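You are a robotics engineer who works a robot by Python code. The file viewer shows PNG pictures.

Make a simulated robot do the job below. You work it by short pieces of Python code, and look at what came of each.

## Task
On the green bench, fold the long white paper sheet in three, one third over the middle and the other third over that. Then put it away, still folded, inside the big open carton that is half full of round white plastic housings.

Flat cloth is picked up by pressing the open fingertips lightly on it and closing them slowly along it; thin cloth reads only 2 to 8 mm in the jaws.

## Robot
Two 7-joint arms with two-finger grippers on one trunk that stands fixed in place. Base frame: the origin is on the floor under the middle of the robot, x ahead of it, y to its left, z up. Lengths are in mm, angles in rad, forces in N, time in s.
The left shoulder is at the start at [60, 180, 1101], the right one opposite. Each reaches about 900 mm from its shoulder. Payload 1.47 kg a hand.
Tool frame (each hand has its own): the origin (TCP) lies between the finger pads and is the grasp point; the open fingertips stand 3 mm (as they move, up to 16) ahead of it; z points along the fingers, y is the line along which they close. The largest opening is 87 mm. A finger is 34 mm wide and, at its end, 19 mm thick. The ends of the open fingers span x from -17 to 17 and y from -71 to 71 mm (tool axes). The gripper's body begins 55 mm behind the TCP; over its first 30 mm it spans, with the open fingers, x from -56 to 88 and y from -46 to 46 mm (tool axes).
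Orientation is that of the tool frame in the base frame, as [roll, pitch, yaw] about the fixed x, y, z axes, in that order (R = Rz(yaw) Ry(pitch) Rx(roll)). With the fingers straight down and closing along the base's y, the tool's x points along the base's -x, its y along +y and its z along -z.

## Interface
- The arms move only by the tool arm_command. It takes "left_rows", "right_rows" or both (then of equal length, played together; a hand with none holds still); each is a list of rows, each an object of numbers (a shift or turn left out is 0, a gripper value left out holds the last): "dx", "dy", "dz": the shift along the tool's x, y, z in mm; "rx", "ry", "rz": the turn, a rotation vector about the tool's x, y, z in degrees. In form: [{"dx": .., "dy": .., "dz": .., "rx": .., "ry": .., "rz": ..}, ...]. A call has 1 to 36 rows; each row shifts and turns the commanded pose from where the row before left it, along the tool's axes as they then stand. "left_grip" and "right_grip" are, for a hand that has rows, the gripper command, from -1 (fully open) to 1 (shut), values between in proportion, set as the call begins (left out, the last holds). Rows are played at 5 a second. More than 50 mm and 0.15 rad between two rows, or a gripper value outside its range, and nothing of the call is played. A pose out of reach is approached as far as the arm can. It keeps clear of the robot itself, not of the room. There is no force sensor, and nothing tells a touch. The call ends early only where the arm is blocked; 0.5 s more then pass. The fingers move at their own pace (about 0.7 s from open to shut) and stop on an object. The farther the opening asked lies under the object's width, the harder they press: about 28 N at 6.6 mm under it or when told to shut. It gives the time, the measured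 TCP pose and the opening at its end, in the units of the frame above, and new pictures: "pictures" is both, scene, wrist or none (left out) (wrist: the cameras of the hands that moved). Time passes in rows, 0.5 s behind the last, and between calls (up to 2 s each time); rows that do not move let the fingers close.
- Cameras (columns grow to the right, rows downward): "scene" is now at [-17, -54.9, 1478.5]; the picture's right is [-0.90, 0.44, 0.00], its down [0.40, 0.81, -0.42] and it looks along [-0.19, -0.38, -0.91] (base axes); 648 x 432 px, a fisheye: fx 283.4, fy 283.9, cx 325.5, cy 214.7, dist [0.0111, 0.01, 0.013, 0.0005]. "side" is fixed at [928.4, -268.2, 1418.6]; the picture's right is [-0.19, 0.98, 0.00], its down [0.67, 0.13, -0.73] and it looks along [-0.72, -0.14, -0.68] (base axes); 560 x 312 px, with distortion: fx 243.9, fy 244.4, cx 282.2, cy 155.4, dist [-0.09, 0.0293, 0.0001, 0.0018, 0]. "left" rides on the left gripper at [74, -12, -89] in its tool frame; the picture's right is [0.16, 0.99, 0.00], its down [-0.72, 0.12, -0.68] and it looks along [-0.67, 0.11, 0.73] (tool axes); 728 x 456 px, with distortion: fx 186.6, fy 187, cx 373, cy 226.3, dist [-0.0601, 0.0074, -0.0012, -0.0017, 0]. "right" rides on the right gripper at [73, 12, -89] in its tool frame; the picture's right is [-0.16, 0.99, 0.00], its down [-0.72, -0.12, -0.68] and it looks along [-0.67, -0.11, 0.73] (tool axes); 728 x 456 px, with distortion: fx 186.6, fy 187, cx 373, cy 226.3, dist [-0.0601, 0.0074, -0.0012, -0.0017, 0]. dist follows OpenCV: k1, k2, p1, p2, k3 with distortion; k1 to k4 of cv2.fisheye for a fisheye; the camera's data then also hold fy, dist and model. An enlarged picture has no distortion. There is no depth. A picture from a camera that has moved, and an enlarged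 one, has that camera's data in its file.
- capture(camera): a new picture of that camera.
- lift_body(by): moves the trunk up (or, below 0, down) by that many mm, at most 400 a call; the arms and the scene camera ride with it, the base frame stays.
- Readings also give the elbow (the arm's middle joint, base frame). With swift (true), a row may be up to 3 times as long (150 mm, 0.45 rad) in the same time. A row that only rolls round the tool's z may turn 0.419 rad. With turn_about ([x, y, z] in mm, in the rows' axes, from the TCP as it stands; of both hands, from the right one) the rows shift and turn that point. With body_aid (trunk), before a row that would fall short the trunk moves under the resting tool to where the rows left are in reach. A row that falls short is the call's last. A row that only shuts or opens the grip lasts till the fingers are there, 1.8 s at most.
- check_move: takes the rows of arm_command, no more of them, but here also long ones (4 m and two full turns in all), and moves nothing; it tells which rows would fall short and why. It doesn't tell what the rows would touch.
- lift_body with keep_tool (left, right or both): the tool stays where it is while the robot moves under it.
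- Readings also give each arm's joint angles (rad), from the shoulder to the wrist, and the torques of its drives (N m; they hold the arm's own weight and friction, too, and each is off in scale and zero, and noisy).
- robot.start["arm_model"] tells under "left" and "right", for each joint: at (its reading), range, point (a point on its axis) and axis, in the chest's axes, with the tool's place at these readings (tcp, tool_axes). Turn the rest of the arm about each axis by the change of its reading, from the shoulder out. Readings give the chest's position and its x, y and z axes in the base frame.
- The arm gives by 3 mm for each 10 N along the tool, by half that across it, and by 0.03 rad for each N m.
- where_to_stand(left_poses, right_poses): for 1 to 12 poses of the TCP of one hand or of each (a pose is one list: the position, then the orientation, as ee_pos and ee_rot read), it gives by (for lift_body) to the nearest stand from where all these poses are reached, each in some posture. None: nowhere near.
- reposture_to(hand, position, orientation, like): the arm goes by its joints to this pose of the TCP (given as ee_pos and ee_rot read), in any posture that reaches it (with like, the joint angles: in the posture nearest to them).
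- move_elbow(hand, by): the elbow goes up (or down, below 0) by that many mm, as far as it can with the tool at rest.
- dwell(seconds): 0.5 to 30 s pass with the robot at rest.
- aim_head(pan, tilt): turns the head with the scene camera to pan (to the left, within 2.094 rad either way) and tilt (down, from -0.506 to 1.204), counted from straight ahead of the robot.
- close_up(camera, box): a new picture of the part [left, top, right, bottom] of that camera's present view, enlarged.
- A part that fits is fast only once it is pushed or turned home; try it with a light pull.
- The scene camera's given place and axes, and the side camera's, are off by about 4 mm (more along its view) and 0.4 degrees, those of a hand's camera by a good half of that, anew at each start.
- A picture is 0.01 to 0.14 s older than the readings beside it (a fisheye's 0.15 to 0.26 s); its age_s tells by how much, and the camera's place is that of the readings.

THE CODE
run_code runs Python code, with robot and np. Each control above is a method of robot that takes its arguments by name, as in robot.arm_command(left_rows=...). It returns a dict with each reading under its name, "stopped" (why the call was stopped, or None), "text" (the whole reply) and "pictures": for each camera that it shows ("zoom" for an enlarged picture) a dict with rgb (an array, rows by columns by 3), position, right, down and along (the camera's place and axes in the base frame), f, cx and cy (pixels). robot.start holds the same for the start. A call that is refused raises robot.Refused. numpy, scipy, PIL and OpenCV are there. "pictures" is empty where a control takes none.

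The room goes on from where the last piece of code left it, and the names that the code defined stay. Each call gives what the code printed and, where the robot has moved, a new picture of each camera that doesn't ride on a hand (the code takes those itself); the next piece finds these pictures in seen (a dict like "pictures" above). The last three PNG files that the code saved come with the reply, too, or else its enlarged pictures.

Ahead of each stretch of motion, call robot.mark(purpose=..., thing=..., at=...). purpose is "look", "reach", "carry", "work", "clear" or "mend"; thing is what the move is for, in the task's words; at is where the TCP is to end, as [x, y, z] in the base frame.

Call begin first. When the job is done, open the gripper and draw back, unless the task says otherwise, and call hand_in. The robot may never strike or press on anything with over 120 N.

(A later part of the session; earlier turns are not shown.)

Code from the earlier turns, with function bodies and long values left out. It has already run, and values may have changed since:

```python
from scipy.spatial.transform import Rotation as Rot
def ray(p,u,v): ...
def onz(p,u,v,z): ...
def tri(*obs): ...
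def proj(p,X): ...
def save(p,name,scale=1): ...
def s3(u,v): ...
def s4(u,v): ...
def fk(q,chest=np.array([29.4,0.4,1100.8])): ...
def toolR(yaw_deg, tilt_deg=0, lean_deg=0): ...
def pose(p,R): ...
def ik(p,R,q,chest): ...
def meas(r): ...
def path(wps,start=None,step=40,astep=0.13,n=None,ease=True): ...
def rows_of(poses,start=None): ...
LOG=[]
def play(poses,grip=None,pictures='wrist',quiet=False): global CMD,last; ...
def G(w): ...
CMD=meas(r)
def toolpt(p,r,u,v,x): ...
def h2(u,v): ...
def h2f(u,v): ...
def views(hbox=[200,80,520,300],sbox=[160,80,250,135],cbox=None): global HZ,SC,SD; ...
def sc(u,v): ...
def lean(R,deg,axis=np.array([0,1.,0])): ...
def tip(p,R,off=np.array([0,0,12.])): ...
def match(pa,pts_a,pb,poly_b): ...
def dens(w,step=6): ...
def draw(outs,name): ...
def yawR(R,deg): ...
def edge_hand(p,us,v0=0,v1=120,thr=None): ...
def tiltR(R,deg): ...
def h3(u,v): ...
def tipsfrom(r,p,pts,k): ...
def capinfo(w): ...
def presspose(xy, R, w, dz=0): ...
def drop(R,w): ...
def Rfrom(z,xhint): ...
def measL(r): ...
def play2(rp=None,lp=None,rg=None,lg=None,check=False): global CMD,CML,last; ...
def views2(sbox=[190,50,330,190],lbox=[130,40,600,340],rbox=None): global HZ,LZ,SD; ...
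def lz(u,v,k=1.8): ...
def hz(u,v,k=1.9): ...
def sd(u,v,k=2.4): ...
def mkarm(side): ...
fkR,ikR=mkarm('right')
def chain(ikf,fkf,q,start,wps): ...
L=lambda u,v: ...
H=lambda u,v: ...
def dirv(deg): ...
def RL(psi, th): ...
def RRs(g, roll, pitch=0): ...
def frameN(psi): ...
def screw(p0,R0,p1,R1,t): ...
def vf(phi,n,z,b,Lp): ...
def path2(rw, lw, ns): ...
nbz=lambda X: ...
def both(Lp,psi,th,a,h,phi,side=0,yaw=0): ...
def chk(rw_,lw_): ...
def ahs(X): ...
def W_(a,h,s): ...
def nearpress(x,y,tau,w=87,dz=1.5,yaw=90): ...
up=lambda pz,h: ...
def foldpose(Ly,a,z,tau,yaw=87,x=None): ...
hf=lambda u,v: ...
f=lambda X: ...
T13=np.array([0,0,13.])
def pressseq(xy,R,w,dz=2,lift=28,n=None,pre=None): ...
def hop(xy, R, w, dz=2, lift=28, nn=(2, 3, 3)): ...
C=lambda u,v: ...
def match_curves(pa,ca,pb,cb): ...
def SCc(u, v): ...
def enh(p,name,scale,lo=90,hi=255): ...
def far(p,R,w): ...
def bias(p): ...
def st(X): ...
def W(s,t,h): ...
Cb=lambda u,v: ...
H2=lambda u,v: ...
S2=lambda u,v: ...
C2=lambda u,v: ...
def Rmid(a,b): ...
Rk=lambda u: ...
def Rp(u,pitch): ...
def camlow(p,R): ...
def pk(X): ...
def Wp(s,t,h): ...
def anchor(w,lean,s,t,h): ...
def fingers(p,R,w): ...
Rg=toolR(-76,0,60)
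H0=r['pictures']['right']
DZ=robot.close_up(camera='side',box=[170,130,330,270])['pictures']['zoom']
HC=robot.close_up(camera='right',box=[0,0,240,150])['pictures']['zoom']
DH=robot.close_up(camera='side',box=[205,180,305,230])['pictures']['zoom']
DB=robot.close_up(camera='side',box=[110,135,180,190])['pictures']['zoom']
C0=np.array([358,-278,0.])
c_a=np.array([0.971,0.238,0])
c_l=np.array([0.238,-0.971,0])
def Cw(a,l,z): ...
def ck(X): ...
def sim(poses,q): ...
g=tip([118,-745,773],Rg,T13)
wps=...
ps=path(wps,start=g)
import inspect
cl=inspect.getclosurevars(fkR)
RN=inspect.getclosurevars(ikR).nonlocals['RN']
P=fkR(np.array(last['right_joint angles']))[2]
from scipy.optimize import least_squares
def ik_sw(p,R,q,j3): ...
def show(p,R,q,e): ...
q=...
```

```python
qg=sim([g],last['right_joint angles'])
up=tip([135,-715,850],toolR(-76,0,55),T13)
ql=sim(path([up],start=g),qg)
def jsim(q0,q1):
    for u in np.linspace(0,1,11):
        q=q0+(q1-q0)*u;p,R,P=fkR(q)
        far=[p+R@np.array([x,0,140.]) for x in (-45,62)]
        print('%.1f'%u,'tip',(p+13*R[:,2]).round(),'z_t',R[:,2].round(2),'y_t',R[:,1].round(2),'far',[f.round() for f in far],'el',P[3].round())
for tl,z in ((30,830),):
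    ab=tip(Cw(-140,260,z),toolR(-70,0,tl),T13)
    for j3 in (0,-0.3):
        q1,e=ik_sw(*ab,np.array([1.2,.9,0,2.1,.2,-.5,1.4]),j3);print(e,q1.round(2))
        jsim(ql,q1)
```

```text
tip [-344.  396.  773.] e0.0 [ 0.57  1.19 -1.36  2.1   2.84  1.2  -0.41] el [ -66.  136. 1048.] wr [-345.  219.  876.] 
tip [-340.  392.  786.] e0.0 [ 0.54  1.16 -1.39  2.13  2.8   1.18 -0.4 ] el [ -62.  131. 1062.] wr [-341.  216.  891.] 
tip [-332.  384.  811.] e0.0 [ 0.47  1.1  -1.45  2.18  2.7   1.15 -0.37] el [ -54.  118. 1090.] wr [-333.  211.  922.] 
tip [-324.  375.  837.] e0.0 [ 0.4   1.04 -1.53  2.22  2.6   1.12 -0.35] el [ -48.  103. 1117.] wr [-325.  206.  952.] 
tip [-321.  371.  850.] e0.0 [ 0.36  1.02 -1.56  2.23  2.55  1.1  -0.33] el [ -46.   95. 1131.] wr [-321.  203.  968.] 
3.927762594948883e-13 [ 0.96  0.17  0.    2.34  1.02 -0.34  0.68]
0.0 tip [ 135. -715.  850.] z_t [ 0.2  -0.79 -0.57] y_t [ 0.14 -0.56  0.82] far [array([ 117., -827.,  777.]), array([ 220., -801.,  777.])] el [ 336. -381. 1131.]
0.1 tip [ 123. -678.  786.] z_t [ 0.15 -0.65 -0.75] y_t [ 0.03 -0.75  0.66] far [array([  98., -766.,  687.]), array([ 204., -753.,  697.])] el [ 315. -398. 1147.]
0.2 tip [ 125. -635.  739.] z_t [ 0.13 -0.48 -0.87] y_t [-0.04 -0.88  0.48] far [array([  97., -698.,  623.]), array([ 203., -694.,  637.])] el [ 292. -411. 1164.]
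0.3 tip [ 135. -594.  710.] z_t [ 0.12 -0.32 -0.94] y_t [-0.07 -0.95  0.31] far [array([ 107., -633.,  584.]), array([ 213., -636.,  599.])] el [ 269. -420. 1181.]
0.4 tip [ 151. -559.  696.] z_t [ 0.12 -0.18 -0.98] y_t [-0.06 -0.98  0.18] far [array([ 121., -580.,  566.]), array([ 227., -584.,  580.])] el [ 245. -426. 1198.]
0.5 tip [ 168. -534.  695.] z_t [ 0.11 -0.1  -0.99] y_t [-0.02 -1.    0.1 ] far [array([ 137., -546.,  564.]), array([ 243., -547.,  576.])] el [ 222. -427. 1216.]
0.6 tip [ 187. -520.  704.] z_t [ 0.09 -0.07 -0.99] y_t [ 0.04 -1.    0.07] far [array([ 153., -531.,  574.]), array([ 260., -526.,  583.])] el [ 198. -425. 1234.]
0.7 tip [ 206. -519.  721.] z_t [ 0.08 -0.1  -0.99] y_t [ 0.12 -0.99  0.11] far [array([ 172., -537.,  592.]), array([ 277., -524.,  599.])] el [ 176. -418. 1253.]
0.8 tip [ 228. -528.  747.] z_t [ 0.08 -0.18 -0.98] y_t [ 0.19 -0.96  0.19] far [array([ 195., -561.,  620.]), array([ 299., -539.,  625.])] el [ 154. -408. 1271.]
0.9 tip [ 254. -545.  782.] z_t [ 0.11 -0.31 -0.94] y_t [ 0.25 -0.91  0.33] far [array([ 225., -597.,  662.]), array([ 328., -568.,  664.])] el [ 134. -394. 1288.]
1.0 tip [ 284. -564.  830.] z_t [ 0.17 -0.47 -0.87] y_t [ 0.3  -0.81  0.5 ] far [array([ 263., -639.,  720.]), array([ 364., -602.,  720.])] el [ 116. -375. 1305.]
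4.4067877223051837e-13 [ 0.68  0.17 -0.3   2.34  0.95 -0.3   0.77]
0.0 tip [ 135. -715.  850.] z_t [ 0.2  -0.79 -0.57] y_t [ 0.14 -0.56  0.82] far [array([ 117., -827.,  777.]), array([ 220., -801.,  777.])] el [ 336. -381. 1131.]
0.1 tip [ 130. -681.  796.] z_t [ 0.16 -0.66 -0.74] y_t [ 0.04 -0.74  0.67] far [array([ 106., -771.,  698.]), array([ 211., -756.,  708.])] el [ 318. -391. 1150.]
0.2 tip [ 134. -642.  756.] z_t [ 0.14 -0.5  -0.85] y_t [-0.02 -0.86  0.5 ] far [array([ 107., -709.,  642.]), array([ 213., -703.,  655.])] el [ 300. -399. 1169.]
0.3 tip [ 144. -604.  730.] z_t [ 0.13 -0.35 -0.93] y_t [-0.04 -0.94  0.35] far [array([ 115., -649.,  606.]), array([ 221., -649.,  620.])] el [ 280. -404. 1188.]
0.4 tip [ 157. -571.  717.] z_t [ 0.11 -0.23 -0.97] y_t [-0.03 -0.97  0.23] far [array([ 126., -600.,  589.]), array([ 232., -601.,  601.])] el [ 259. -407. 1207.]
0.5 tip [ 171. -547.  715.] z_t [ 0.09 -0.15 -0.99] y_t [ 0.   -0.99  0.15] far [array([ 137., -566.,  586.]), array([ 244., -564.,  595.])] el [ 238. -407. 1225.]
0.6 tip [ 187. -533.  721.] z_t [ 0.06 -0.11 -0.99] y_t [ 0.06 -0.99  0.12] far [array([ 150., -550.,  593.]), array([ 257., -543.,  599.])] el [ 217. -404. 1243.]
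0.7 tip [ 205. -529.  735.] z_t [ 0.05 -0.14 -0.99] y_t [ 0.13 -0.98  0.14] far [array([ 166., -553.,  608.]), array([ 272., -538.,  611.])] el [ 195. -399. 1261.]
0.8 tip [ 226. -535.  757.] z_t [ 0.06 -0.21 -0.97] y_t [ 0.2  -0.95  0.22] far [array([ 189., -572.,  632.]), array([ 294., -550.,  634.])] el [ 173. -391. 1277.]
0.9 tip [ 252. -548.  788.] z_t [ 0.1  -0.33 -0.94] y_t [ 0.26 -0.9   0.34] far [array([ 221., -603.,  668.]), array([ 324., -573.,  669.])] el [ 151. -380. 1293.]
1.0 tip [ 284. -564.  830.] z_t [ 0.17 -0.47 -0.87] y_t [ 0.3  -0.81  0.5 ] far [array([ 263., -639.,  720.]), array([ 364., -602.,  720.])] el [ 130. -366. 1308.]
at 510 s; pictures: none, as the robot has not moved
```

```python
def jsim(q0,q1):
    for u in np.linspace(0,1,11):
        q=q0+(q1-q0)*u;p,R,P=fkR(q)
        far=[p+R@np.array([x,0,140.]) for x in (-45,62)]
        print('%.1f'%u,'tip',ck(p+13*R[:,2]),'z_t',R[:,2].round(2),'far',[ck(f) for f in far],'cam',ck(p+R@[100,0,-100]),'el',P[3].round())
o1=tip(Cw(-190,340,900),toolR(-74,0,35),T13)
ps=path([up,o1],start=g)
ql=sim(ps,qg)
for tl,z,j3,l in ((35,760,-0.3,280),(40,720,-0.3,280),(40,760,-0.5,280)):
    ab=tip(Cw(-135,l,z),toolR(-70,0,tl),T13)
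    q1,e=ik_sw(*ab,np.array([1.2,.9,0,2.1,.2,-.5,1.4]),j3);print(e,q1.round(2))
    jsim(ql,q1)
print(robot.check_move(right_rows=rows_of([g]+ps)).keys())
```

```text
tip [-342.  390.  794.] e0.0 [ 0.53  1.14 -1.41  2.14  2.77  1.18 -0.39] el [ -62.  129. 1069.] wr [-342.  215.  900.] 
tip [-331.  379.  831.] e0.0 [ 0.44  1.06 -1.5   2.2   2.64  1.14 -0.35] el [ -52.  111. 1107.] wr [-332.  208.  943.] 
tip [-316.  368.  855.] e0.0 [ 0.33  1.   -1.59  2.24  2.5   1.08 -0.3 ] el [ -43.   89. 1138.] wr [-317.  203.  977.] 
tip [-292.  358.  874.] e0.0 [ 0.21  0.95 -1.68  2.24  2.31  0.97 -0.2 ] el [ -33.   60. 1169.] wr [-294.  205. 1011.] 
tip [-257.  350.  889.] e0.0 [ 0.07  0.93 -1.75  2.22  2.1   0.86 -0.03] el [ -21.   27. 1192.] wr [-260.  210. 1040.] 
tip [-214.  343.  899.] e0.0 [-0.05  0.94 -1.8   2.18  1.87  0.8   0.22] el [  -6.   -5. 1202.] wr [-218.  218. 1061.] 
tip [-190.  340.  900.] e0.0 [-0.1   0.96 -1.81  2.15  1.76  0.78  0.35] el [   2.  -19. 1202.] wr [-194.  222. 1068.] 
1.386362693117873e-13 [ 0.73  0.42 -0.3   2.29  0.4  -0.49  1.36]
0.0 tip [-190.  340.  900.] z_t [ 0.16 -0.55 -0.82] far [array([-232.,  414.,  796.]), array([-125.,  410.,  796.])] cam [-93. 271. 993.] el [ 355. -260. 1202.]
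0.1 tip [-220.  315.  845.] z_t [ 0.03 -0.45 -0.89] far [array([-275.,  368.,  734.]), array([-169.,  374.,  727.])] cam [-112.  270.  940.] el [ 345. -287. 1204.]
0.2 tip [-243.  288.  801.] z_t [-0.08 -0.35 -0.93] far [array([-307.,  324.,  689.]), array([-202.,  335.,  675.])] cam [-127.  262.  894.] el [ 332. -313. 1206.]
0.3 tip [-257.  264.  769.] z_t [-0.15 -0.28 -0.95] far [array([-328.,  288.,  657.]), array([-224.,  301.,  637.])] cam [-135.  250.  857.] el [ 318. -336. 1208.]
0.4 tip [-263.  246.  745.] z_t [-0.2  -0.24 -0.95] far [array([-339.,  263.,  635.]), array([-236.,  276.,  610.])] cam [-138.  237.  829.] el [ 302. -355. 1212.]
0.5 tip [-261.  235.  728.] z_t [-0.22 -0.23 -0.95] far [array([-339.,  253.,  620.]), array([-236.,  262.,  592.])] cam [-134.  225.  809.] el [ 284. -372. 1217.]
0.6 tip [-251.  232.  718.] z_t [-0.21 -0.26 -0.94] far [array([-328.,  255.,  610.]), array([-225.,  262.,  583.])] cam [-124.  216.  799.] el [ 265. -386. 1222.]
0.7 tip [-233.  238.  715.] z_t [-0.16 -0.31 -0.94] far [array([-305.,  270.,  607.]), array([-201.,  273.,  582.])] cam [-110.  210.  798.] el [ 246. -397. 1229.]
0.8 tip [-206.  249.  720.] z_t [-0.07 -0.38 -0.92] far [array([-271.,  294.,  611.]), array([-166.,  293.,  592.])] cam [-90. 207. 806.] el [ 226. -405. 1236.]
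0.9 tip [-173.  264.  735.] z_t [ 0.05 -0.46 -0.89] far [array([-226.,  325.,  627.]), array([-120.,  319.,  616.])] cam [-67. 206. 825.] el [ 207. -409. 1245.]
1.0 tip [-135.  280.  760.] z_t [ 0.2  -0.54 -0.82] far [array([-172.,  357.,  656.]), array([-65., 346., 656.])] cam [-43. 205. 853.] el [ 188. -410. 1254.]
5.870710389397052e-12 [ 0.75  0.58 -0.3   2.29  0.27 -0.7   1.53]
0.0 tip [-190.  340.  900.] z_t [ 0.16 -0.55 -0.82] far [array([-232.,  414.,  796.]), array([-125.,  410.,  796.])] cam [-93. 271. 993.] el [ 355. -260. 1202.]
0.1 tip [-226.  314.  843.] z_t [-0.   -0.45 -0.89] far [array([-285.,  367.,  734.]), array([-178.,  374.,  724.])] cam [-114.  271.  935.] el [ 348. -286. 1199.]
0.2 tip [-254.  288.  799.] z_t [-0.14 -0.37 -0.92] far [array([-326.,  323.,  691.]), array([-222.,  336.,  670.])] cam [-132.  264.  884.] el [ 339. -311. 1197.]
0.3 tip [-274.  264.  766.] z_t [-0.24 -0.31 -0.92] far [array([-356.,  289.,  662.]), array([-255.,  303.,  631.])] cam [-144.  251.  841.] el [ 328. -334. 1196.]
0.4 tip [-285.  248.  741.] z_t [-0.31 -0.29 -0.91] far [array([-374.,  268.,  641.]), array([-275.,  281.,  604.])] cam [-151.  237.  808.] el [ 316. -355. 1195.]
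0.5 tip [-286.  239.  721.] z_t [-0.33 -0.3  -0.89] far [array([-378.,  262.,  625.]), array([-280.,  272.,  584.])] cam [-150.  225.  783.] el [ 302. -374. 1195.]
0.6 tip [-276.  238.  706.] z_t [-0.31 -0.35 -0.88] far [array([-367.,  269.,  611.]), array([-268.,  275.,  570.])] cam [-141.  215.  768.] el [ 286. -390. 1197.]
0.7 tip [-256.  244.  696.] z_t [-0.24 -0.41 -0.88] far [array([-340.,  286.,  600.]), array([-240.,  289.,  563.])] cam [-124.  208.  761.] el [ 270. -404. 1199.]
0.8 tip [-224.  255.  694.] z_t [-0.12 -0.48 -0.87] far [array([-297.,  311.,  596.]), array([-194.,  310.,  567.])] cam [-101.  204.  765.] el [ 253. -416. 1203.]
0.9 tip [-183.  268.  701.] z_t [ 0.03 -0.55 -0.83] far [array([-240.,  339.,  602.]), array([-134.,  333.,  586.])] cam [-73. 201. 780.] el [ 236. -425. 1207.]
1.0 tip [-135.  280.  720.] z_t [ 0.22 -0.6  -0.77] far [array([-171.,  366.,  623.]), array([-64., 354., 623.])] cam [-43. 197. 807.] el [ 219. -432. 1213.]
2.0470092788671658e-13 [ 0.56  0.48 -0.5   2.33  0.24 -0.6   1.58]
0.0 tip [-190.  340.  900.] z_t [ 0.16 -0.55 -0.82] far [array([-232.,  414.,  796.]), array([-125.,  410.,  796.])] cam [-93. 271. 993.] el [ 355. -260. 1202.]
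0.1 tip [-222.  315.  851.] z_t [ 0.01 -0.46 -0.89] far [array([-279.,  368.,  741.]), array([-173.,  376.,  733.])] cam [-112.  271.  944.] el [ 346. -282. 1204.]
0.2 tip [-247.  289.  813.] z_t [-0.11 -0.38 -0.92] far [array([-316.,  326.,  703.]), array([-211.,  340.,  686.])] cam [-127.  263.  901.] el [ 336. -303. 1207.]
0.3 tip [-265.  267.  785.] z_t [-0.21 -0.32 -0.92] far [array([-343.,  294.,  678.]), array([-240.,  310.,  652.])] cam [-138.  253.  865.] el [ 324. -322. 1210.]
0.4 tip [-274.  252.  764.] z_t [-0.27 -0.3  -0.91] far [array([-359.,  275.,  662.]), array([-258.,  290.,  629.])] cam [-143.  241.  837.] el [ 311. -339. 1214.]
0.5 tip [-275.  245.  749.] z_t [-0.29 -0.32 -0.9 ] far [array([-363.,  269.,  650.]), array([-263.,  283.,  613.])] cam [-141.  230.  817.] el [ 297. -354. 1218.]
0.6 tip [-266.  244.  738.] z_t [-0.28 -0.36 -0.89] far [array([-353.,  277.,  641.]), array([-253.,  286.,  604.])] cam [-133.  222.  805.] el [ 283. -367. 1223.]
0.7 tip [-248.  250.  733.] z_t [-0.21 -0.42 -0.88] far [array([-329.,  294.,  635.]), array([-228.,  300.,  602.])] cam [-118.  215.  801.] el [ 267. -378. 1228.]
0.8 tip [-219.  260.  733.] z_t [-0.11 -0.49 -0.86] far [array([-290.,  317.,  634.]), array([-187.,  319.,  609.])] cam [-97. 210. 806.] el [ 251. -387. 1234.]
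0.9 tip [-180.  271.  742.] z_t [ 0.04 -0.56 -0.83] far [array([-237.,  343.,  643.]), array([-131.,  339.,  628.])] cam [-71. 205. 822.] el [ 235. -393. 1241.]
1.0 tip [-135.  280.  760.] z_t [ 0.22 -0.6  -0.77] far [array([-171.,  366.,  663.]), array([-64., 354., 663.])] cam [-43. 197. 847.] el [ 219. -397. 1249.]
dict_keys(['stopped', 'text', 'every row is in reach', 'pictures'])
at 510 s; pictures: scene, side
```

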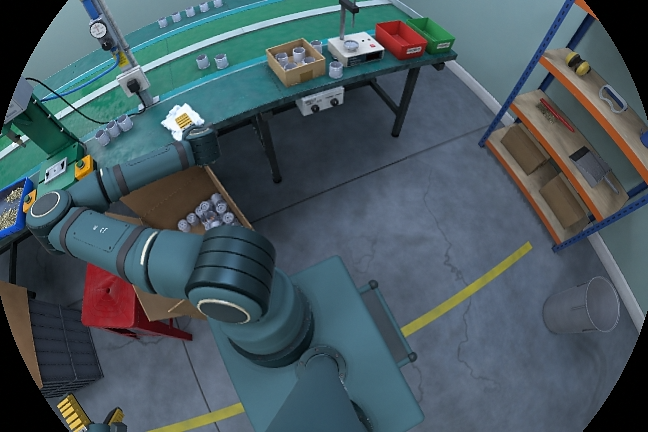

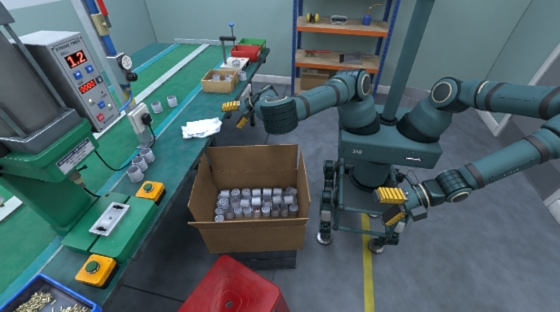

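```python
robot.mark(purpose='reach',thing='folded paper sheet',at=[114,-735,780])
g=tip([117,-745,773],Rg,T13)
r=play2(path([g]))
views2([170,100,240,155],[200,0,480,200],[150,20,600,350])
import os;os.remove('b.png')
```

```text
right t 511.0 [ 112.1 -737.4  779.3] err [-2.2 -3.3 -0.2] [0.3 0.4 0. ] w 71.3 q [0.557, 1.337, -1.473, 2.098, 2.852, 1.241, -0.237] elbow [342.3, -411.0, 1001.8]
left t 511.0 [501.2 -83.1 864.7] err [ 1.2 -3.1 -5.3] [-0.3 -0.2  0.2] w 86.7 q [0.387, 0.934, 0.67, 2.112, -1.281, -0.244, 1.492] elbow [354.5, 335.3, 1147.4]
at 511 s; pictures: scene, side, a.png, c.png
```

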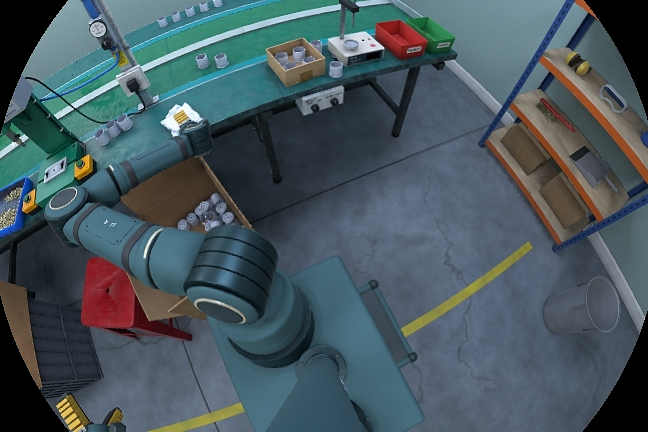

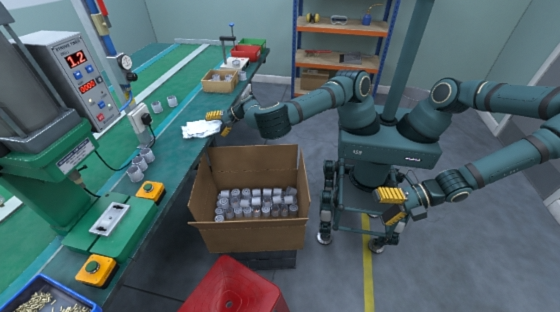

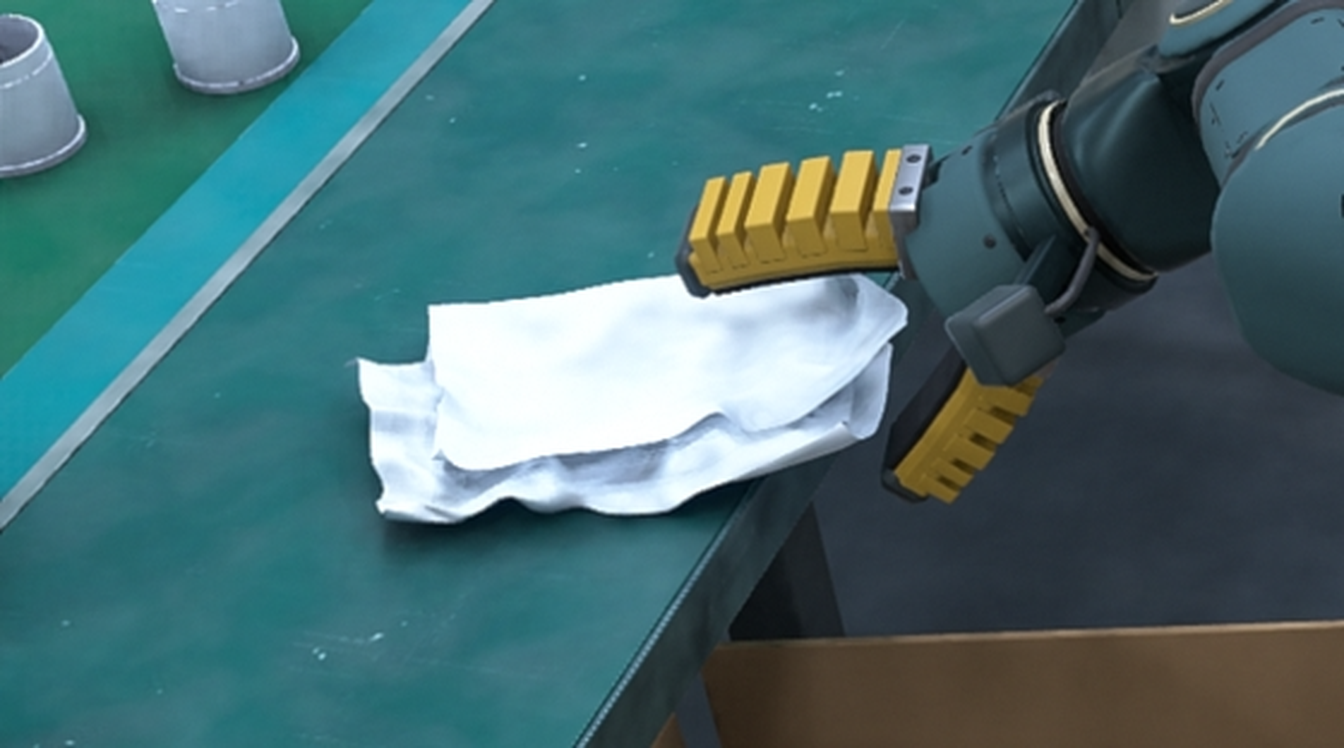

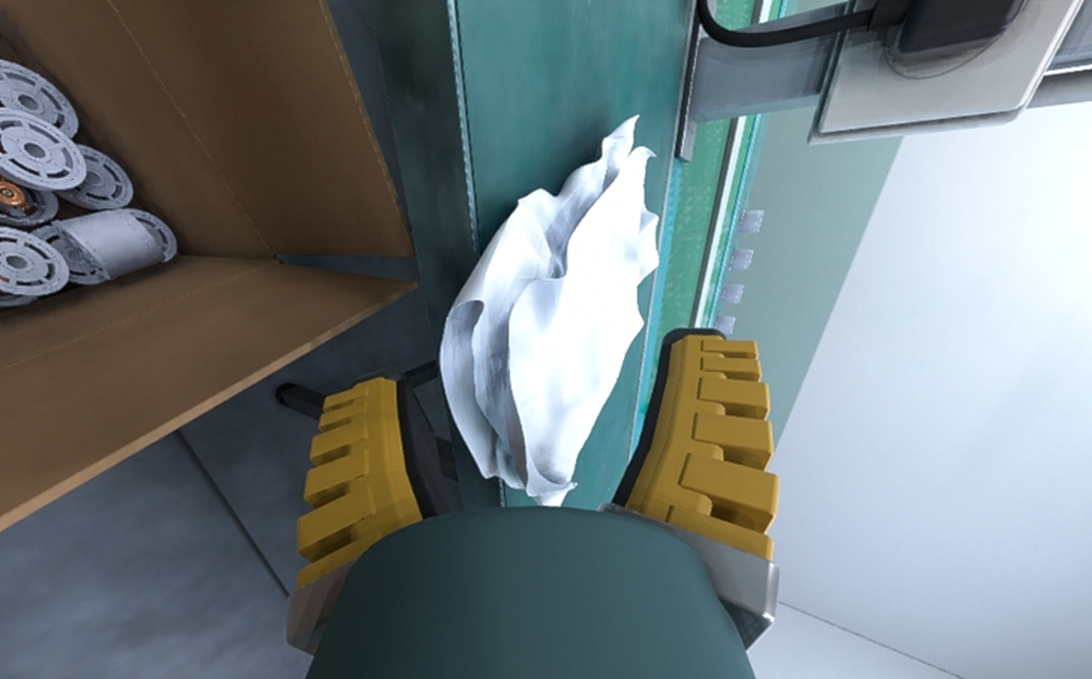

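```python
r=play2([CMD],rg=1)
views2([170,100,240,155],[200,0,480,200],[150,20,600,350]);os.remove('b.png')
```

```text
right t 512.0 [ 112.1 -737.1  778.8] err [-2.2 -3.  -0.7] [0.1 0.1 0.1] w 0.1 q [0.559, 1.337, -1.47, 2.098, 2.857, 1.244, -0.239] elbow [341.4, -413.8, 996.6]
left t 512.0 [501.2 -83.  864.6] err [ 1.2 -3.  -5.4] [-0.3 -0.2  0.2] w 86.7 q [0.387, 0.934, 0.67, 2.112, -1.281, -0.244, 1.492] elbow [354.5, 335.3, 1147.4]
at 512 s; pictures: scene, side, a.png, c.png
```

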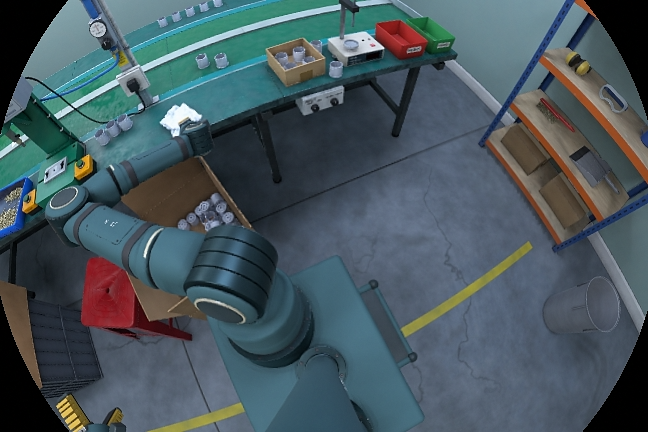

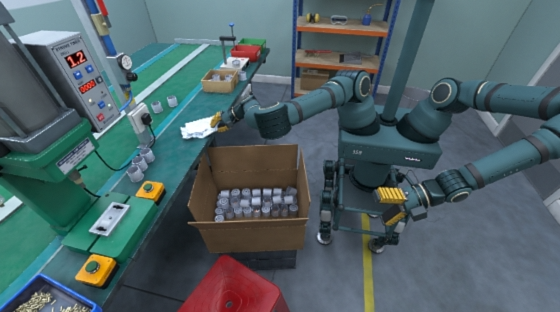

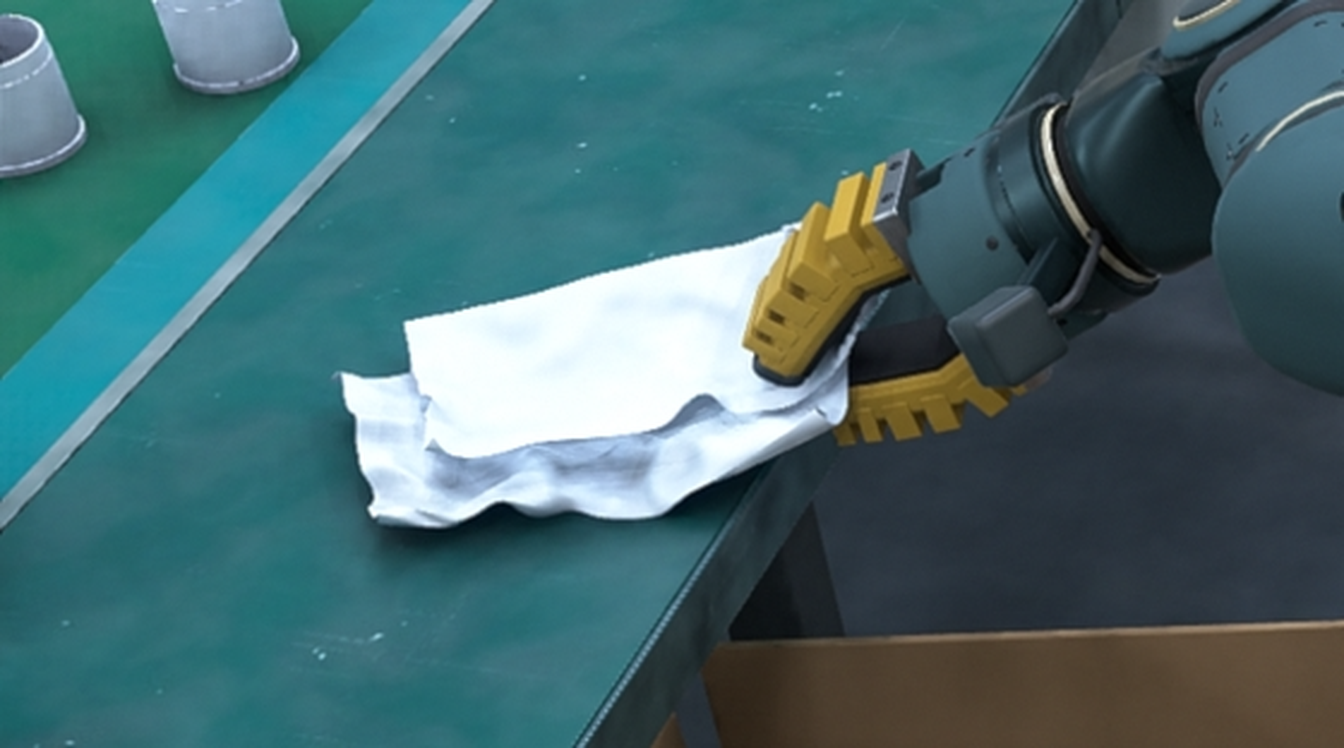

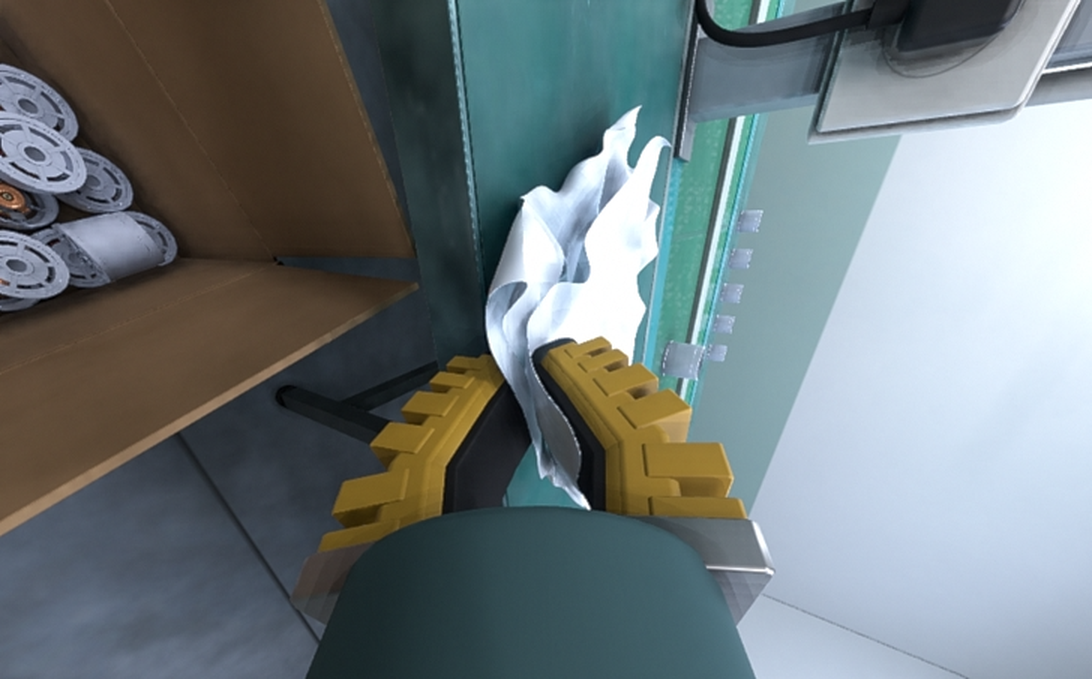

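```python
robot.mark(purpose='carry',thing='folded paper sheet',at=[305,-548,320])
up=tip([135,-718,860],toolR(-76,0,53),T13)
r=play2(path([up],n=6))
views2([170,90,245,150],[200,0,480,200],[150,20,600,350]);os.remove('b.png')
```

```text
right t 513.6 [ 131.4 -708.9  868.5] err [-1.1 -1.   0.7] [0.  0.1 0. ] w 0.1 q [0.365, 1.164, -1.7, 2.208, 2.464, 1.182, -0.115] elbow [356.1, -373.8, 1087.6]
left t 513.6 [501.3 -83.1 864.5] err [ 1.3 -3.1 -5.5] [-0.3 -0.2  0.2] w 86.7 q [0.387, 0.934, 0.67, 2.112, -1.283, -0.244, 1.492] elbow [354.5, 335.3, 1147.4]
at 514 s; pictures: scene, side, a.png, c.png
```

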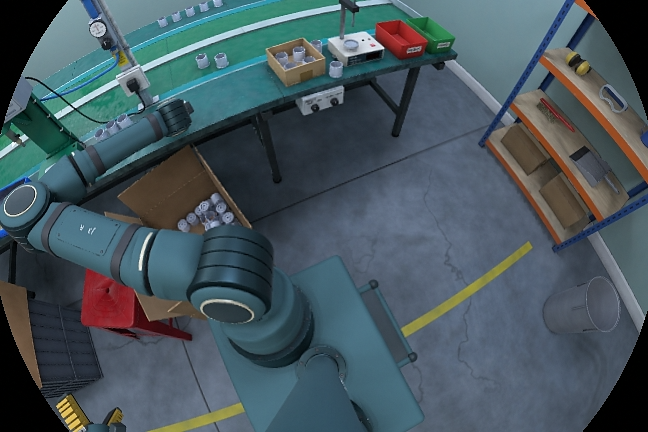

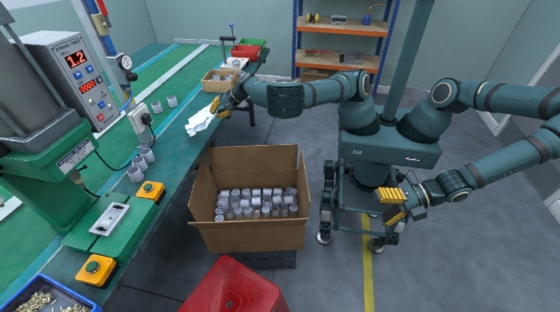

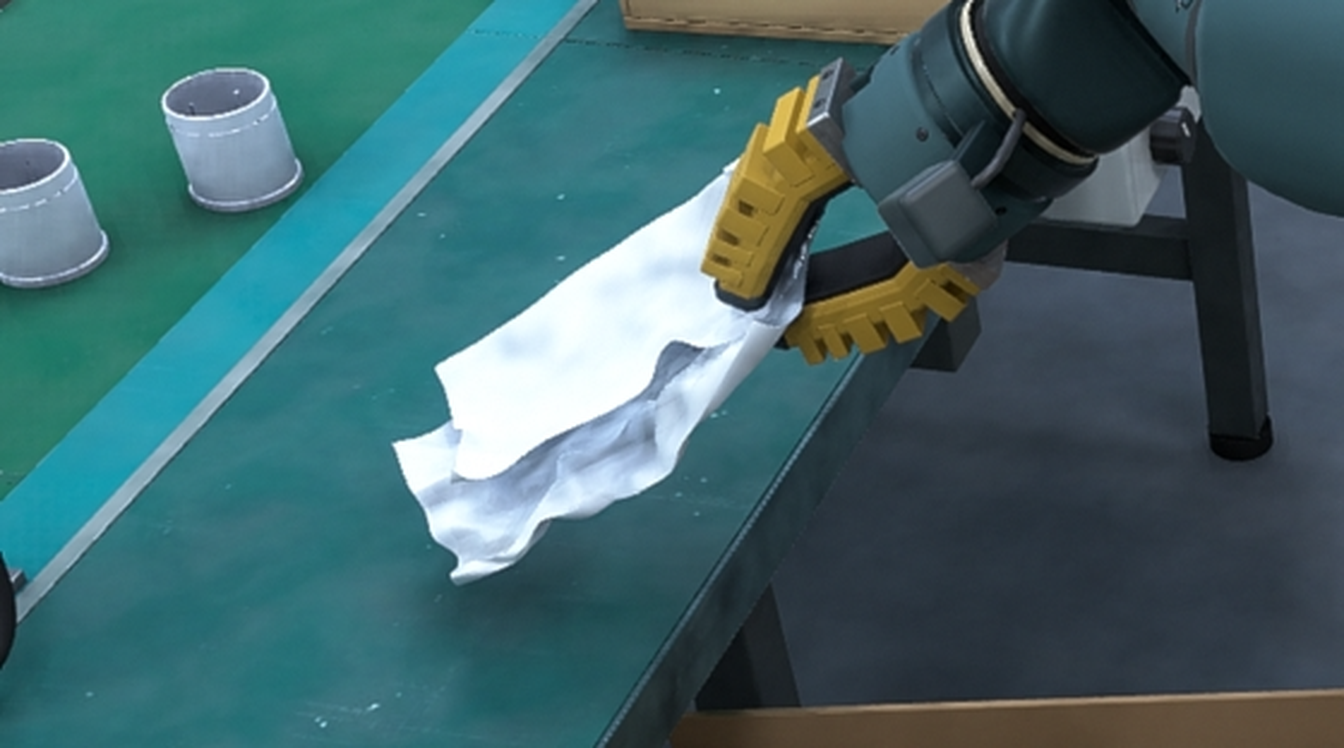

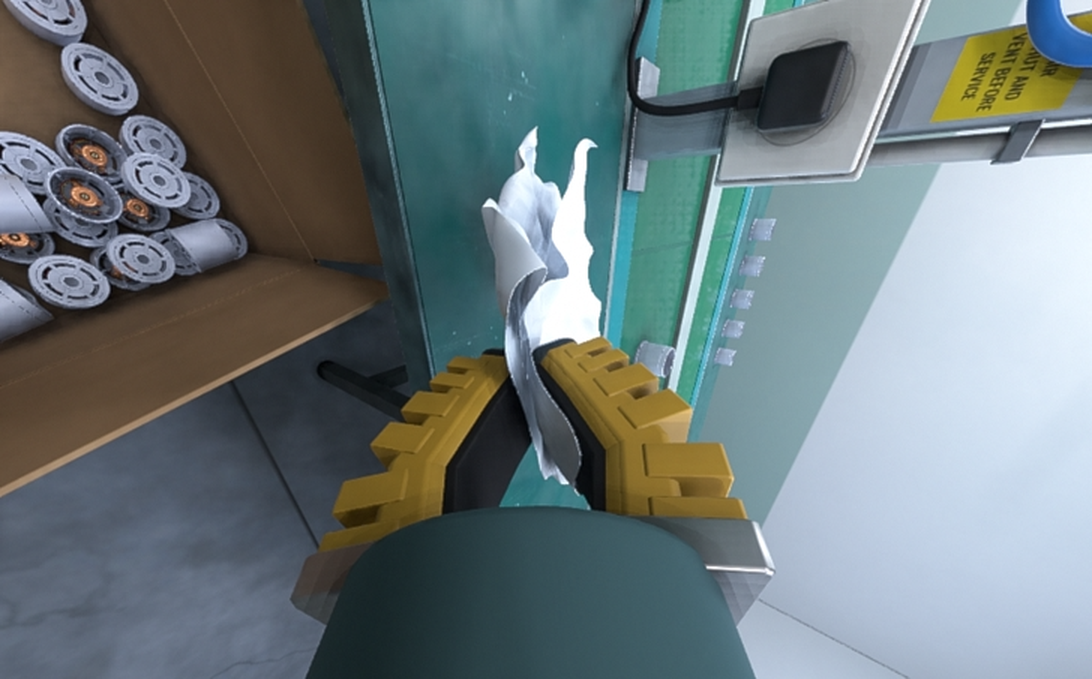

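```python
p,R=meas(last)
def tf(X): return (R.T@(np.array(X)-p)).round()
for nm,a,b in (('c1far',(457,582),(533,128)),('A2',(458,477),(597,146)),('c1mid',(665,482),(488,200))):
    X,e=tri(sd(*a),H(*b));print(nm,X,e,tf(X))
for nm,a in (('B2',(394,443)),('c2far',(437,367)),('c2near',(735,165))):
    o,d=ray(*sd(*a));o=R.T@(o-p);d=R.T@d
    print(nm,[(o+d*(y-o[1])/d[1]).round() for y in (0,10,20,30)])
q=np.array(last['right_joint angles'])
fin=tip(Cw(-114,250,315),toolR(-70,0,50),T13)
for nm,w in dict(
  A=[tip(Cw(-190,320,880),toolR(-74,0,35),T13),tip(Cw(-140,270,760),toolR(-72,0,10),T13),tip(Cw(-125,265,600),toolR(-70,0,10),T13),tip(Cw(-116,255,420),toolR(-70,0,30),T13),fin],
  B=[tip(Cw(-220,320,860),toolR(-74,0,35),T13),tip(Cw(-170,270,760),toolR(-72,-15,20),T13),tip(Cw(-150,265,600),toolR(-70,-15,20),T13),tip(Cw(-116,255,420),toolR(-70,0,30),T13),fin],
  C=[tip(Cw(-220,320,860),toolR(-74,0,35),T13),tip(Cw(-170,270,760),toolR(-72,15,20),T13),tip(Cw(-150,265,600),toolR(-70,15,20),T13),tip(Cw(-116,255,420),toolR(-70,0,30),T13),fin]).items():
    print(nm,robot.check_move(right_rows=rows_of(path(w)))['text'])
```

```text
c1far [ 223.8 -800.3  795. ] [2.1, 2.1] [ 68.   8. 133.]
A2 [ 213.3 -794.6  833.6] [3.3, 3.3] [ 59.  34. 103.]
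c1mid [ 192.3 -733.7  824.6] [3.7, 3.7] [ 53. -12.  57.]
B2 [array([-117.,    0.,  244.]), array([-84.,  10., 219.]), array([-51.,  20., 193.]), array([-17.,  30., 168.])]
c2far [array([-161.,    0.,  233.]), array([-126.,   10.,  208.]), array([-91.,  20., 183.]), array([-56.,  30., 158.])]
c2near [array([-121.,    0.,   46.]), array([-87.,  10.,  27.]), array([-54.,  20.,   8.]), array([-20.,  30., -10.])]
A right hand would fall short: row 17, 18, 19, 20 (row 17: joint 2, 5 at its end (1 is at the shoulder); short by 9.0 mm and 0.035 rad; another posture of the arm reaches the last pose; with body_aid the robot looks for a place from which the rows are in reach)
B right hand would fall short: row 16, 17, 18, 19 (row 16: joint 2, 5 at its end (1 is at the shoulder); short by 10.0 mm and 0.035 rad; another posture of the arm reaches the last pose; with body_aid the robot looks for a place from which the rows are in reach)
C right hand would fall short: row 16, 17, 18, 19 (row 16: joint 2, 5 at its end (1 is at the shoulder); short by 10.0 mm and 0.035 rad; another posture of the arm reaches the last pose; with body_aid the robot looks for a place from which the rows are in reach)
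at 514 s; pictures: scene, side
```

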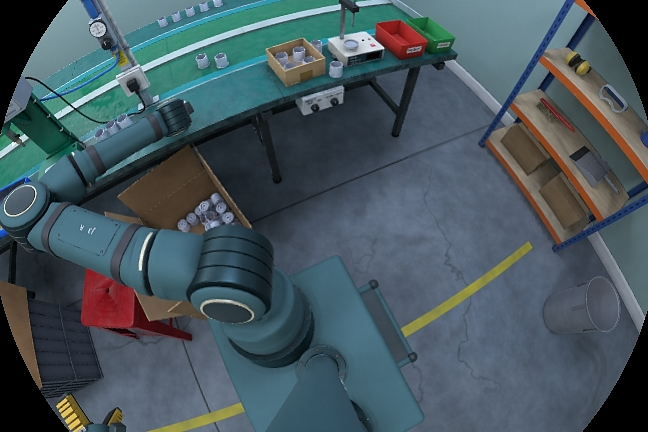

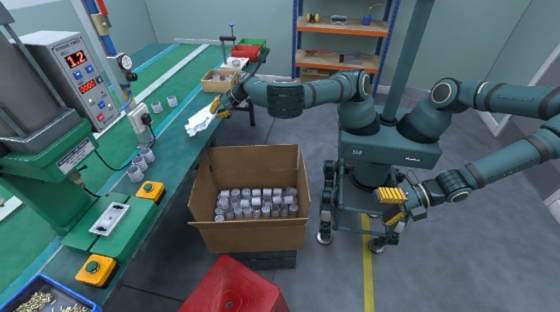

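```python
PK=np.array([[68,8,133],[59,34,103],[-17,30,168],[-56,30,158],[-58,20,8],[50,0,-10.]])
qn=np.array(last['right_joint angles'])
def evalj(q0,q1):
    T=[];Z=[];out=[]
    for u in np.linspace(0,1,15):
        p,R,P=fkR(q0+(q1-q0)*u);T.append(p);Z.append(R[:,2]);out.append(ck(p+PK@R.T))
    T=np.array(T);out=np.concatenate(out)
    L=np.linalg.norm(np.diff(T,axis=0),axis=1).sum();D=np.linalg.norm(T[-1]-T[0])
    sink=min(T[0,2],T[-1,2])-T[:,2].min()
    lo=out[out[:,2]<690]
    clr=min((lo[:,0]+340).min(),(-lo[:,0]).min(),(455-lo[:,1]).min(),lo[:,1].min()) if len(lo) else 999
    ang=np.degrees(np.arccos(np.clip((np.array(Z[1:])*np.array(Z[:-1])).sum(1),-1,1))).sum()
    return L,D,sink,clr,ang
res=[]
for a0,l0,z0,t0 in [(a,l,z,t) for a in (-200,-150) for l in (300,) for z in (880,) for t in (35,20,10)]:
    o1=tip(Cw(a0,l0,z0),toolR(-74,0,t0),T13);q0=qn
    for pp in path([o1]): q0,e=ikR(*pp,q0)
    for z1 in (700,760,820):
      for t1 in (15,25,35):
        for j3 in (-0.2,-0.5):
            ab=tip(Cw(-125,255,z1),toolR(-72,0,t1),T13)
            q1,e=ik_sw(*ab,np.array([.7,.5,j3,2.2,.3,-.5,1.4]),j3)
            if e<2 and q1[5]<-0.05: res.append((evalj(q0,q1),(a0,l0,z0,t0),(z1,t1,j3),q0.round(2),q1.round(2)))
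res.sort(key=lambda x:x[0][0])
for x in res:
    if x[0][2]<48 and x[0][3]>40: print(np.round(x[0]),*x[1:])
```

```text
[235. 131.  25.  42.  26.] (-150, 300, 880, 10) (760, 15, -0.5) [-0.01  1.2  -1.91  1.96  1.38  1.29  0.79] [ 0.54  0.41 -0.5   2.16  2.31 -0.1  -0.47]
[235. 130.  30.  53.  12.] (-150, 300, 880, 20) (760, 15, -0.5) [-0.09  1.21 -1.91  2.08  1.53  1.13  0.68] [ 0.54  0.41 -0.5   2.16  2.31 -0.1  -0.47]
[238. 127.  35.  54.  22.] (-150, 300, 880, 35) (760, 15, -0.5) [-0.2   1.18 -1.85  2.25  1.87  0.89  0.43] [ 0.54  0.41 -0.5   2.16  2.31 -0.1  -0.47]
[251. 149.  25.  43.  24.] (-200, 300, 880, 10) (760, 15, -0.5) [ 0.08  1.17 -1.92  1.99  1.4   1.3   0.65] [ 0.54  0.41 -0.5   2.16  2.31 -0.1  -0.47]
[251. 148.  30.  54.  11.] (-200, 300, 880, 20) (760, 15, -0.5) [ 0.    1.17 -1.92  2.12  1.57  1.16  0.54] [ 0.54  0.41 -0.5   2.16  2.31 -0.1  -0.47]
[258. 146.  36.  51.  22.] (-200, 300, 880, 35) (760, 15, -0.5) [-0.08  1.17 -1.88  2.29  1.92  1.    0.28] [ 0.54  0.41 -0.5   2.16  2.31 -0.1  -0.47]
[346. 188.  40.  52.  26.] (-150, 300, 880, 10) (700, 15, -0.2) [-0.01  1.2  -1.91  1.96  1.38  1.29  0.79] [ 0.83  0.54 -0.2   2.13  1.17 -0.17  0.63]
[357. 187.  41.  43.  35.] (-150, 300, 880, 20) (700, 15, -0.2) [-0.09  1.21 -1.91  2.08  1.53  1.13  0.68] [ 0.83  0.54 -0.2   2.13  1.17 -0.17  0.63]
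[361. 184.  41.  41.  49.] (-150, 300, 880, 35) (700, 15, -0.2) [-0.2   1.18 -1.85  2.25  1.87  0.89  0.43] [ 0.83  0.54 -0.2   2.13  1.17 -0.17  0.63]
at 514 s; pictures: none, as the robot has not moved
```

```python
res=[]
ends=[]
for z1 in (640,680,720,760):
  for t1 in (20,25,30):
    for j3 in (-0.35,-0.5,-0.7):
      for l1 in (255,225):
        ab=tip(Cw(-125,l1,z1),toolR(-72,0,t1),T13)
        q1,e=ik_sw(*ab,np.array([.7,.5,j3,2.2,.3,-.5,1.4]),j3)
        if e<2 and q1[5]<-0.25 and q1[4]<1.0: ends.append(((z1,t1,j3,l1),q1))
for a0,l0,z0,t0 in [(a,l,z,t) for a in (-180,-130) for l in (320,) for z in (880,) for t in (30,15)]:
    o1=tip(Cw(a0,l0,z0),toolR(-74,0,t0),T13);q0=qn
    for pp in path([o1]): q0,e=ikR(*pp,q0)
    for k,q1 in ends: res.append((evalj(q0,q1),(a0,l0,z0,t0),k,q0.round(2),q1.round(2)))
res.sort(key=lambda x:x[0][0])
n=0
for x in res:
    if x[0][2]<46 and x[0][3]>25 and n<25: print(np.round(x[0]),*x[1:]);n+=1
```

```text
at 514 s; pictures: none, as the robot has not moved
```

```python
print(len(ends),len(res))
res.sort(key=lambda x:x[0][0]+2*max(0,x[0][2]-45)+3*max(0,25-x[0][3]))
for x in res[:25]: print(np.round(x[0]),*x[1:])
```

```text
57 228
[337. 152.  42.  17.  53.] (-130, 320, 880, 30) (760, 25, -0.5, 225) [-0.15  1.2  -1.85  2.11  1.7   0.94  0.62] [ 0.47  0.4  -0.5   2.36  0.56 -0.31  1.33]
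[338. 155.  42.  17.  44.] (-130, 320, 880, 15) (760, 25, -0.5, 225) [-0.03  1.21 -1.89  1.93  1.44  1.2   0.82] [ 0.47  0.4  -0.5   2.36  0.56 -0.31  1.33]
[343. 138.  56.  32.  40.] (-130, 320, 880, 15) (760, 25, -0.35, 255) [-0.03  1.21 -1.89  1.93  1.44  1.2   0.82] [ 0.64  0.39 -0.35  2.27  0.75 -0.28  1.09]
[313. 152.  24.   6.  54.] (-130, 320, 880, 30) (760, 25, -0.7, 225) [-0.15  1.2  -1.85  2.11  1.7   0.94  0.62] [ 0.3   0.44 -0.7   2.36  0.32 -0.27  1.61]
[348. 136.  57.  30.  51.] (-130, 320, 880, 30) (760, 25, -0.35, 255) [-0.15  1.2  -1.85  2.11  1.7   0.94  0.62] [ 0.64  0.39 -0.35  2.27  0.75 -0.28  1.09]
[359. 155.  55.  22.  43.] (-130, 320, 880, 15) (760, 25, -0.35, 225) [-0.03  1.21 -1.89  1.93  1.44  1.2   0.82] [ 0.61  0.37 -0.35  2.36  0.68 -0.34  1.18]
[319. 155.  23.   0.  50.] (-130, 320, 880, 15) (760, 25, -0.7, 225) [-0.03  1.21 -1.89  1.93  1.44  1.2   0.82] [ 0.3   0.44 -0.7   2.36  0.32 -0.27  1.61]
[362. 152.  56.  19.  54.] (-130, 320, 880, 30) (760, 25, -0.35, 225) [-0.15  1.2  -1.85  2.11  1.7   0.94  0.62] [ 0.61  0.37 -0.35  2.36  0.68 -0.34  1.18]
[368. 184.  36.  13.  54.] (-130, 320, 880, 30) (720, 20, -0.35, 225) [-0.15  1.2  -1.85  2.11  1.7   0.94  0.62] [ 0.65  0.49 -0.35  2.28  0.59 -0.27  1.28]
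[369. 187.  36.  13.  45.] (-130, 320, 880, 15) (720, 20, -0.35, 225) [-0.03  1.21 -1.89  1.93  1.44  1.2   0.82] [ 0.65  0.49 -0.35  2.28  0.59 -0.27  1.28]
[344. 137.  43.   3.  57.] (-130, 320, 880, 30) (760, 30, -0.5, 255) [-0.15  1.2  -1.85  2.11  1.7   0.94  0.62] [ 0.5   0.43 -0.5   2.31  0.46 -0.37  1.42]
[317. 137.  24.  -7.  59.] (-130, 320, 880, 30) (760, 30, -0.7, 255) [-0.15  1.2  -1.85  2.11  1.7   0.94  0.62] [ 0.33  0.48 -0.7   2.31  0.25 -0.34  1.68]
[346. 139.  43.   0.  51.] (-130, 320, 880, 15) (760, 30, -0.5, 255) [-0.03  1.21 -1.89  1.93  1.44  1.2   0.82] [ 0.5   0.43 -0.5   2.31  0.46 -0.37  1.42]
[353. 149.  55.   7.  42.] (-180, 320, 880, 15) (760, 25, -0.35, 255) [ 0.05  1.18 -1.9   1.98  1.46  1.23  0.68] [ 0.64  0.39 -0.35  2.27  0.75 -0.28  1.09]
[327. 153.  23. -11.  60.] (-130, 320, 880, 30) (760, 30, -0.7, 225) [-0.15  1.2  -1.85  2.11  1.7   0.94  0.62] [ 0.29  0.47 -0.7   2.4   0.29 -0.41  1.66]
[324. 139.  24. -14.  56.] (-130, 320, 880, 15) (760, 30, -0.7, 255) [-0.03  1.21 -1.89  1.93  1.44  1.2   0.82] [ 0.33  0.48 -0.7   2.31  0.25 -0.34  1.68]
[346. 164.  41.  -7.  47.] (-180, 320, 880, 15) (760, 25, -0.5, 225) [ 0.05  1.18 -1.9   1.98  1.46  1.23  0.68] [ 0.47  0.4  -0.5   2.36  0.56 -0.31  1.33]
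[355. 153.  42.  -5.  59.] (-130, 320, 880, 30) (760, 30, -0.5, 225) [-0.15  1.2  -1.85  2.11  1.7   0.94  0.62] [ 0.46  0.42 -0.5   2.4   0.46 -0.44  1.45]
[364. 146.  58.   6.  53.] (-180, 320, 880, 30) (760, 25, -0.35, 255) [-0.06  1.17 -1.88  2.16  1.76  1.01  0.47] [ 0.64  0.39 -0.35  2.27  0.75 -0.28  1.09]
[374. 172.  37.   1.  58.] (-130, 320, 880, 30) (720, 25, -0.35, 255) [-0.15  1.2  -1.85  2.11  1.7   0.94  0.62] [ 0.67  0.51 -0.35  2.24  0.49 -0.33  1.36]
[353. 162.  43.  -7.  57.] (-180, 320, 880, 30) (760, 25, -0.5, 225) [-0.06  1.17 -1.88  2.16  1.76  1.01  0.47] [ 0.47  0.4  -0.5   2.36  0.56 -0.31  1.33]
[368. 139.  57.   6.  50.] (-130, 320, 880, 15) (760, 30, -0.35, 255) [-0.03  1.21 -1.89  1.93  1.44  1.2   0.82] [ 0.63  0.41 -0.35  2.31  0.57 -0.41  1.28]
[354. 172.  24.  -7.  59.] (-130, 320, 880, 30) (720, 25, -0.5, 255) [-0.15  1.2  -1.85  2.11  1.7   0.94  0.62] [ 0.54  0.54 -0.5   2.24  0.31 -0.3   1.59]
[358. 156.  42.  -6.  53.] (-130, 320, 880, 15) (760, 30, -0.5, 225) [-0.03  1.21 -1.89  1.93  1.44  1.2   0.82] [ 0.46  0.42 -0.5   2.4   0.46 -0.44  1.45]
[370. 137.  57.   6.  58.] (-130, 320, 880, 30) (760, 30, -0.35, 255) [-0.15  1.2  -1.85  2.11  1.7   0.94  0.62] [ 0.63  0.41 -0.35  2.31  0.57 -0.41  1.28]
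at 514 s; pictures: none, as the robot has not moved
```

```python
o1=tip(Cw(-125,315,895),toolR(-74,0,27),T13)
ps=path([tip(Cw(-230,345,892),toolR(-75,0,42),T13),o1])
for p,R in ps:
    X=p+PK@R.T;m=X[X[:,1]<-740]
    print(ck(p),m[:,2].min().round() if len(m) else '-')
if play2(ps,check=True):
    r=play2(ps)
    views2([170,100,290,200],[200,0,480,200],[0,0,728,456]);os.remove('b.png')
```

```text
[-306.  359.  876.] 794.0
[-275.  349.  890.] 799.0
[-243.  340.  900.] 799.0
[-210.  331.  903.] 792.0
[-177.  322.  905.] 783.0
[-143.  313.  906.] -
[-125.  309.  907.] -
every row is in reach
right t 515.5 [ 309.3 -610.8  907.5] err [-0.7 -2.9  0.9] [ 0.1  0.1 -0.1] w 0.1 q [-0.168, 1.161, -1.888, 2.072, 1.566, 0.974, 0.707] elbow [390.3, -216.0, 1152.1]
left t 515.5 [501.2 -82.9 864.8] err [ 1.2 -2.9 -5.2] [-0.3 -0.2  0.2] w 86.7 q [0.389, 0.93, 0.674, 2.114, -1.285, -0.241, 1.497] elbow [357.7, 335.3, 1149.1]
at 516 s; pictures: scene, side, a.png, c.png
```

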